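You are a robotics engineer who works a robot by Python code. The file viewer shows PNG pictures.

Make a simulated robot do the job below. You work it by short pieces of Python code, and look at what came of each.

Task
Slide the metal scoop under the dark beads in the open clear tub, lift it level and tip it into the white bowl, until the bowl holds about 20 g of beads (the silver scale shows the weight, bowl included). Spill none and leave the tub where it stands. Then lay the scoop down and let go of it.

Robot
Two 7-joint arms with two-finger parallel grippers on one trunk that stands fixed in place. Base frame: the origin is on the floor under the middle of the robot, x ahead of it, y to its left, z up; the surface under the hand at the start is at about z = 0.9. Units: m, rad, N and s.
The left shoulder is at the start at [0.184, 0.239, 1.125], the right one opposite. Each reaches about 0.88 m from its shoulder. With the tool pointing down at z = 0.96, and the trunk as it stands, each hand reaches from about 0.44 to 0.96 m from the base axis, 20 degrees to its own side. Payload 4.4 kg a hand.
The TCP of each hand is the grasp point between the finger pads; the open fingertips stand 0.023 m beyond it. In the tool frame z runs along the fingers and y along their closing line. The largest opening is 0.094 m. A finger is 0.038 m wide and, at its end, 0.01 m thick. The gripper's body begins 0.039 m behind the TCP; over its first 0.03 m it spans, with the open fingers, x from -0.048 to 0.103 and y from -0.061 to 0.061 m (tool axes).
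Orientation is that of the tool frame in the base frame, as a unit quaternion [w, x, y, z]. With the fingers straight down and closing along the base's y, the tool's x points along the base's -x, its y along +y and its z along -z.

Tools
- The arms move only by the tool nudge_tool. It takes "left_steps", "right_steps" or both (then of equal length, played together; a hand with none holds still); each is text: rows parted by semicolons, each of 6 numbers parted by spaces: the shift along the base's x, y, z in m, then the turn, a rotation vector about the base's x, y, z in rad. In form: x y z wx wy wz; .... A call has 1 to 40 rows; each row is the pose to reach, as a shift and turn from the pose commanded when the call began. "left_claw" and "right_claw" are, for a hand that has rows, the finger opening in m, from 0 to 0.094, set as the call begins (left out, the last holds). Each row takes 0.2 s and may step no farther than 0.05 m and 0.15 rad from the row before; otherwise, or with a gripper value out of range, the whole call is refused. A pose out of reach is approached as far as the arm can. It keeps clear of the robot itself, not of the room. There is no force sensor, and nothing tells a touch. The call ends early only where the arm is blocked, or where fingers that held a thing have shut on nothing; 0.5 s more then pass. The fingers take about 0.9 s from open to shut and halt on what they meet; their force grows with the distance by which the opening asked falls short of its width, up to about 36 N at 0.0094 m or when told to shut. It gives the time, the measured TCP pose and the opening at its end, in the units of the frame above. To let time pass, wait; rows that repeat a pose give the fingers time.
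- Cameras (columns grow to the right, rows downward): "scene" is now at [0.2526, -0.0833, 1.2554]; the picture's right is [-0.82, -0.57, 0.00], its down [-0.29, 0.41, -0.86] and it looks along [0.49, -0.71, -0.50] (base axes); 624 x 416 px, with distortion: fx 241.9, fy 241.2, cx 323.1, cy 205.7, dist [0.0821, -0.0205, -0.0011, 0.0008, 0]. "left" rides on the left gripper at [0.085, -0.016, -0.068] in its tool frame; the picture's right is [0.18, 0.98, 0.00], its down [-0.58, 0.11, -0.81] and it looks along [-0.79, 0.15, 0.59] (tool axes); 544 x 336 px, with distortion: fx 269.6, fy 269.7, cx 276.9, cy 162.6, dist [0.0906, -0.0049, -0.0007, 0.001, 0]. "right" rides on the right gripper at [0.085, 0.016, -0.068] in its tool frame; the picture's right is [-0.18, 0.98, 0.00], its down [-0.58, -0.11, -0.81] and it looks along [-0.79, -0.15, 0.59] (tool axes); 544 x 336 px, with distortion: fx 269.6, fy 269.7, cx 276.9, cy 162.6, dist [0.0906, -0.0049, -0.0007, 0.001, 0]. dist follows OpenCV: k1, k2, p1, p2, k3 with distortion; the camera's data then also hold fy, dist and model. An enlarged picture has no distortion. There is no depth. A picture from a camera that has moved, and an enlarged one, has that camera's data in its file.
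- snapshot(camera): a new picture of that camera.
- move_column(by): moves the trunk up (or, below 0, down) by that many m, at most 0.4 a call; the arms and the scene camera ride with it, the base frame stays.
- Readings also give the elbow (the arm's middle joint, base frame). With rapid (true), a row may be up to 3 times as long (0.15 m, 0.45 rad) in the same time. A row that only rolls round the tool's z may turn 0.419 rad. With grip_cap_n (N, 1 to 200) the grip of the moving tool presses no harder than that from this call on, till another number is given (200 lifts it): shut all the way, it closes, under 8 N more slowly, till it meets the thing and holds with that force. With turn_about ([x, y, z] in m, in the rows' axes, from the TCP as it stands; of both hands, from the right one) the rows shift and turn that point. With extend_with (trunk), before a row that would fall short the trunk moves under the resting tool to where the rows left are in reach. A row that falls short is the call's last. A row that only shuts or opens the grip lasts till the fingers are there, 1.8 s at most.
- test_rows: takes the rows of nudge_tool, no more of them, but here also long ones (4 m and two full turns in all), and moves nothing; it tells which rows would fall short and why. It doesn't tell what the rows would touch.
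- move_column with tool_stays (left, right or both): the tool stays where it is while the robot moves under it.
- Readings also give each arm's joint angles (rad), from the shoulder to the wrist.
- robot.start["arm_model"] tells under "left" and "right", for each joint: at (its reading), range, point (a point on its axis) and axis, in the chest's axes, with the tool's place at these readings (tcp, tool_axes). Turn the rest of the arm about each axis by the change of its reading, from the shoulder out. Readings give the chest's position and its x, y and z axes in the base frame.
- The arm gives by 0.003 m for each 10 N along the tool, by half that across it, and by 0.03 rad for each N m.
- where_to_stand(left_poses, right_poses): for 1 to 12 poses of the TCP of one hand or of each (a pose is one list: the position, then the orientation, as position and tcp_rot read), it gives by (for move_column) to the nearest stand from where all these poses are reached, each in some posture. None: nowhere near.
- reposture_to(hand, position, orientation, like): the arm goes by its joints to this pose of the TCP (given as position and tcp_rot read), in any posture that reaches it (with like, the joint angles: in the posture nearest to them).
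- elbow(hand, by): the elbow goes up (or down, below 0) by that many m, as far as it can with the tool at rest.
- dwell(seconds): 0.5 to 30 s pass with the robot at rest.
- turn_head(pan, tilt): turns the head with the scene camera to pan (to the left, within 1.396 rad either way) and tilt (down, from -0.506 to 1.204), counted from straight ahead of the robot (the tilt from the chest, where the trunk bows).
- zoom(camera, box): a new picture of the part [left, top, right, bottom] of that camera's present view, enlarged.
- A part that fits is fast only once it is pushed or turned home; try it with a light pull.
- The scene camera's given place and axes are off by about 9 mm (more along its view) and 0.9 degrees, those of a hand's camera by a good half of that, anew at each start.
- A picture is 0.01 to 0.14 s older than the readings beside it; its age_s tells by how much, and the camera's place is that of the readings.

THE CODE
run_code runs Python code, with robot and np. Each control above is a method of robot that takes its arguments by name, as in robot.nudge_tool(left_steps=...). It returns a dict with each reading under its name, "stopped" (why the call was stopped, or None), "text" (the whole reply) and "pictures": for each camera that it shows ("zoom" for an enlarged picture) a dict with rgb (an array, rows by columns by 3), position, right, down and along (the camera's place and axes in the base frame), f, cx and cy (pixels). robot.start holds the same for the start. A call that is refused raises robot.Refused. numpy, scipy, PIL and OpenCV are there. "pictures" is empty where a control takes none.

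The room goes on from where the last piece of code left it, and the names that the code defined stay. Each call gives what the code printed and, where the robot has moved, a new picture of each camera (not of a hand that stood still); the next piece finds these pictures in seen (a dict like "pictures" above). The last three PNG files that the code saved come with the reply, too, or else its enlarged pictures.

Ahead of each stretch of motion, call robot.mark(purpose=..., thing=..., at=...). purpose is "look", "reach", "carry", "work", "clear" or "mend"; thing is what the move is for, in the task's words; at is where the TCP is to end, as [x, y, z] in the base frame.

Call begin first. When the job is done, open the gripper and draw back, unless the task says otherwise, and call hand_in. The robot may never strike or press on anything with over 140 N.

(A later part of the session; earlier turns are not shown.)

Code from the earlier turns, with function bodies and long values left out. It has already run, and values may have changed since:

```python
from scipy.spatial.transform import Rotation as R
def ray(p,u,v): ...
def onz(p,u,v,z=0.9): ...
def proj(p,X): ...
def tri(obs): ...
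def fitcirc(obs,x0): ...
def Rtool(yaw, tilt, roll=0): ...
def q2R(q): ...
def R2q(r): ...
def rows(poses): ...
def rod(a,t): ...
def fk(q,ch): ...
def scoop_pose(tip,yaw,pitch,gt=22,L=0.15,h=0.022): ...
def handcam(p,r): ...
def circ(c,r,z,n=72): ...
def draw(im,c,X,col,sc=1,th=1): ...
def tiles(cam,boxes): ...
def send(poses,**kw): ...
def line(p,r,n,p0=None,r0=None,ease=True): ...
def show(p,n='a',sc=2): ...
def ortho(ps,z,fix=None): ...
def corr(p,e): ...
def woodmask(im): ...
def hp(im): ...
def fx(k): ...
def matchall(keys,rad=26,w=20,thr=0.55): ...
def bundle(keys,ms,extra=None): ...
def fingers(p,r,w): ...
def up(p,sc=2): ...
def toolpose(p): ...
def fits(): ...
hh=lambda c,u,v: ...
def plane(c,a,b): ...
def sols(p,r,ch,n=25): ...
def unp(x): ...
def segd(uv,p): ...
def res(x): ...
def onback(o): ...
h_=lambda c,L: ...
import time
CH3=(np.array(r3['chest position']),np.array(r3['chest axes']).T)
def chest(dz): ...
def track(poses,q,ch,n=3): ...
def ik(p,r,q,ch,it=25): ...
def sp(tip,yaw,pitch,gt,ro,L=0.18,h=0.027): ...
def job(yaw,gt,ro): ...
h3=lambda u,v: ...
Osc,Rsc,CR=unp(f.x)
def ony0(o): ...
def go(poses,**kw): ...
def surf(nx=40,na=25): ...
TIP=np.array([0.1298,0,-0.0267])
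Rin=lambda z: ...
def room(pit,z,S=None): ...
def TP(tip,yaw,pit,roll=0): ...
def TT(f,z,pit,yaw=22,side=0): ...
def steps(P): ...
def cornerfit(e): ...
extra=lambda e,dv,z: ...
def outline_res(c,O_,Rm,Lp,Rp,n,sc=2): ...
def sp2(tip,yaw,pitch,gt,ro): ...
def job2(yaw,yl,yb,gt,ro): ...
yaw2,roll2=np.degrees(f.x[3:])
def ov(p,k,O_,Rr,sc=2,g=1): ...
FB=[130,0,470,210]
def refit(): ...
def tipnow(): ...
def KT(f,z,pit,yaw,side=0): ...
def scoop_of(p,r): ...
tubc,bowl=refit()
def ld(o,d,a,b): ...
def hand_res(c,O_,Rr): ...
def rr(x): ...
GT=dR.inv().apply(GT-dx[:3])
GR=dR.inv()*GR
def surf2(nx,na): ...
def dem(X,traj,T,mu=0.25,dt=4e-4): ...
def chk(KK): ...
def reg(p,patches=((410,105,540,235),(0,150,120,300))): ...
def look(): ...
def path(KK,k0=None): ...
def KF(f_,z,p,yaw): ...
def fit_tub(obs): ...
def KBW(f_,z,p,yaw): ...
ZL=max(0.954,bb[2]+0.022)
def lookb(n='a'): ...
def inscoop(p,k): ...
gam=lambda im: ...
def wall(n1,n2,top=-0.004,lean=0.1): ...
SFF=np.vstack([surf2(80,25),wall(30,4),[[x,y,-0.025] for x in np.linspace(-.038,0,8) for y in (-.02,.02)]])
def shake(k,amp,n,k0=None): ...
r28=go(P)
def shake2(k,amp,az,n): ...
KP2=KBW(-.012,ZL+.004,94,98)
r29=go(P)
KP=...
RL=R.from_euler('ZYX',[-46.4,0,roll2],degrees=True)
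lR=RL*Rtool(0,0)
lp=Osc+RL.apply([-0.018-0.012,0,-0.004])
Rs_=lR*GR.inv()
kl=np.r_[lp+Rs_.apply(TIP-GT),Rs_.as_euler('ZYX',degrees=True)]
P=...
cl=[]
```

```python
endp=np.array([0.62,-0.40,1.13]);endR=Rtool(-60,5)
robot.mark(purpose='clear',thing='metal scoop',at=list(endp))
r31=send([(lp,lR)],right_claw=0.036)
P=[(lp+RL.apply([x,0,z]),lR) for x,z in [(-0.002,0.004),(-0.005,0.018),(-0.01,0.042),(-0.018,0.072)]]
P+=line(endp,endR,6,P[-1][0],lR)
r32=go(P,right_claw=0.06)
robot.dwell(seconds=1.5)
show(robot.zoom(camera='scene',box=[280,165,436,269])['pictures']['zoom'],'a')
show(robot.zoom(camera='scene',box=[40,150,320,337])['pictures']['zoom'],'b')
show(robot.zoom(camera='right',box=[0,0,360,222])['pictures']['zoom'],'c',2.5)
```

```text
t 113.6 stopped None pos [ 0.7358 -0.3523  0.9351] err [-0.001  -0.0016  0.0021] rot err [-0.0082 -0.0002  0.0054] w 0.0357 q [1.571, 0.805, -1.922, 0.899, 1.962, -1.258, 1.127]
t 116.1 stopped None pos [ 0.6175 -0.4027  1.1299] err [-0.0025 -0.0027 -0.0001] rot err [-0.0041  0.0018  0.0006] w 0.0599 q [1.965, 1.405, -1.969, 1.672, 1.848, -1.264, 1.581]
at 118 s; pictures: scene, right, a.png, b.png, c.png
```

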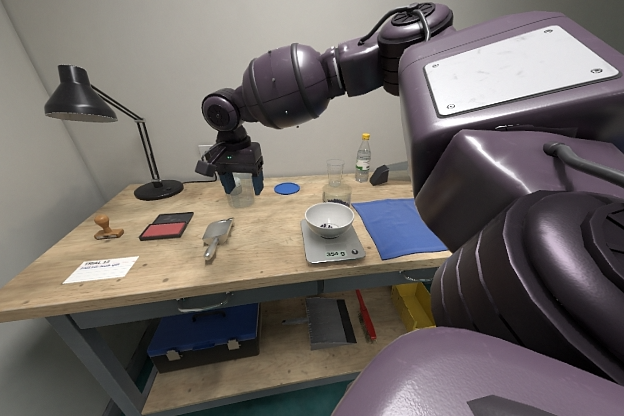

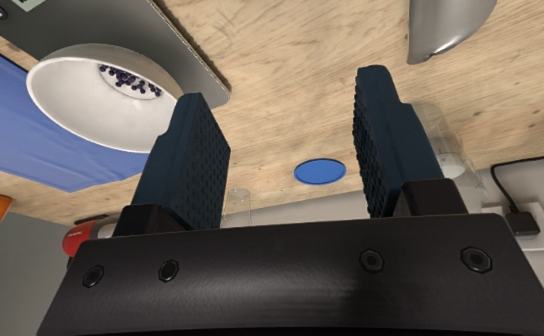

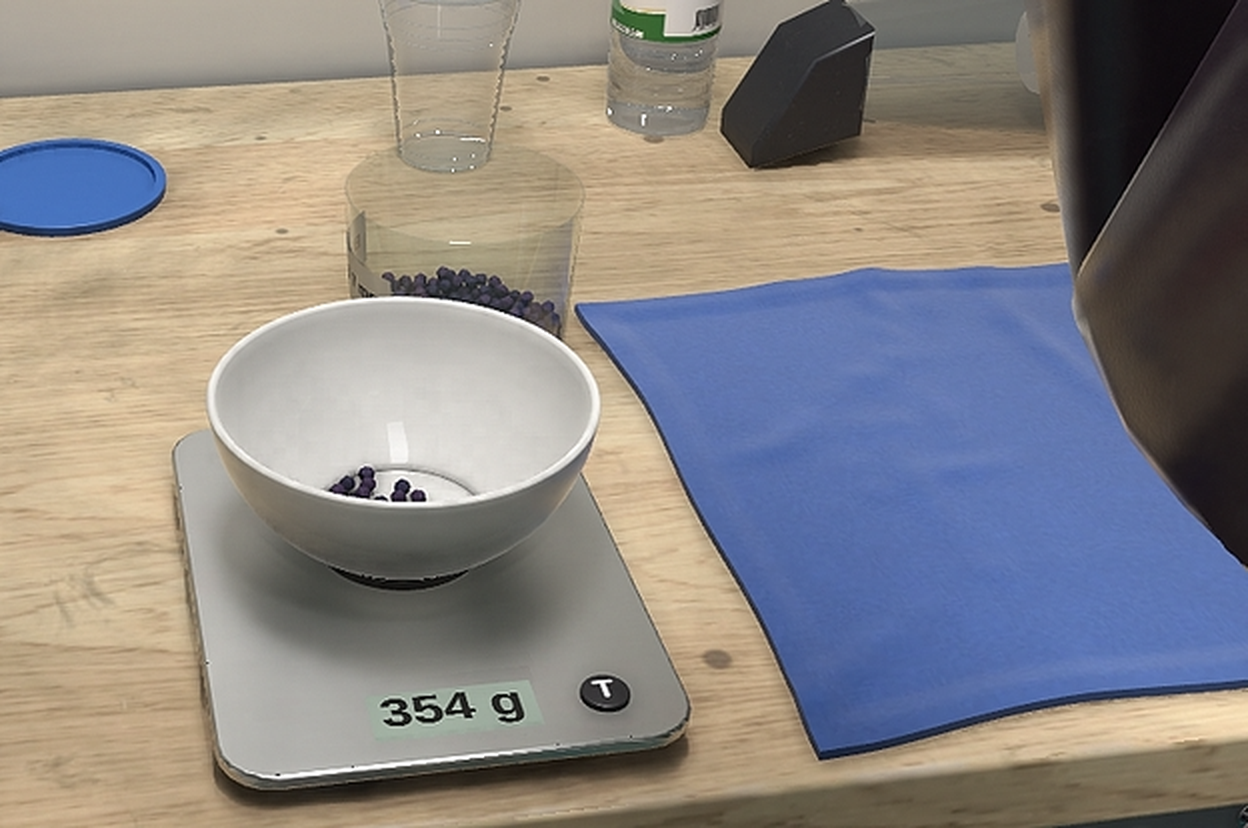

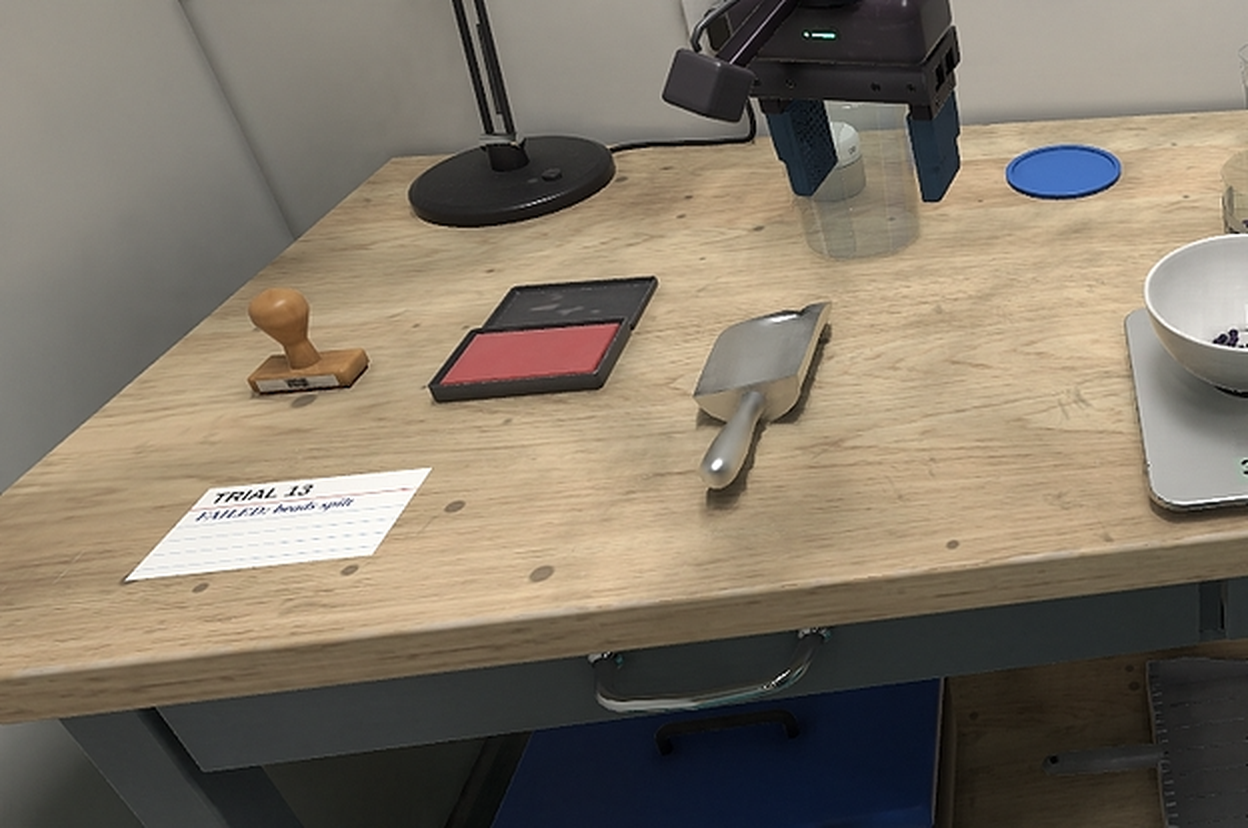

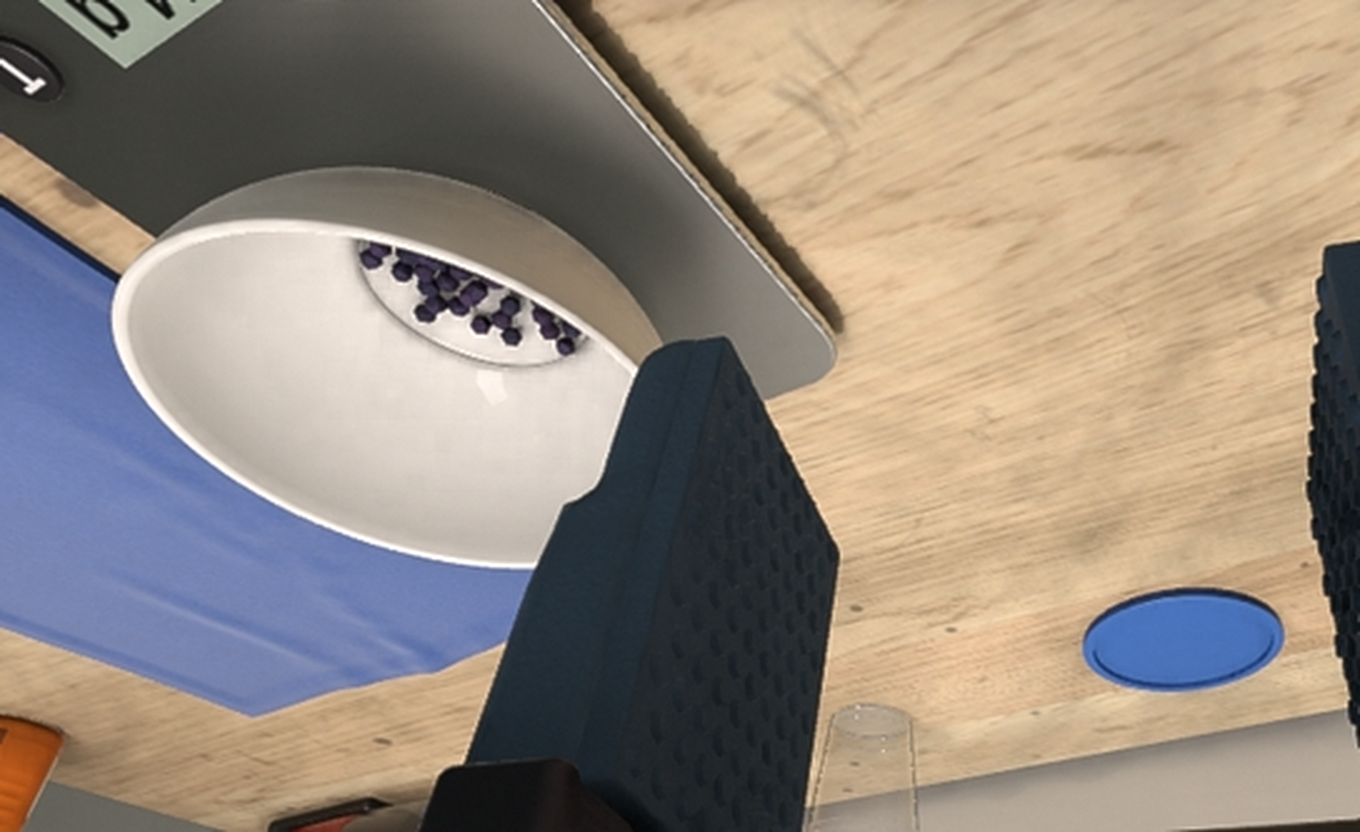

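Request:
hand_in()

```text
Handed in.
```

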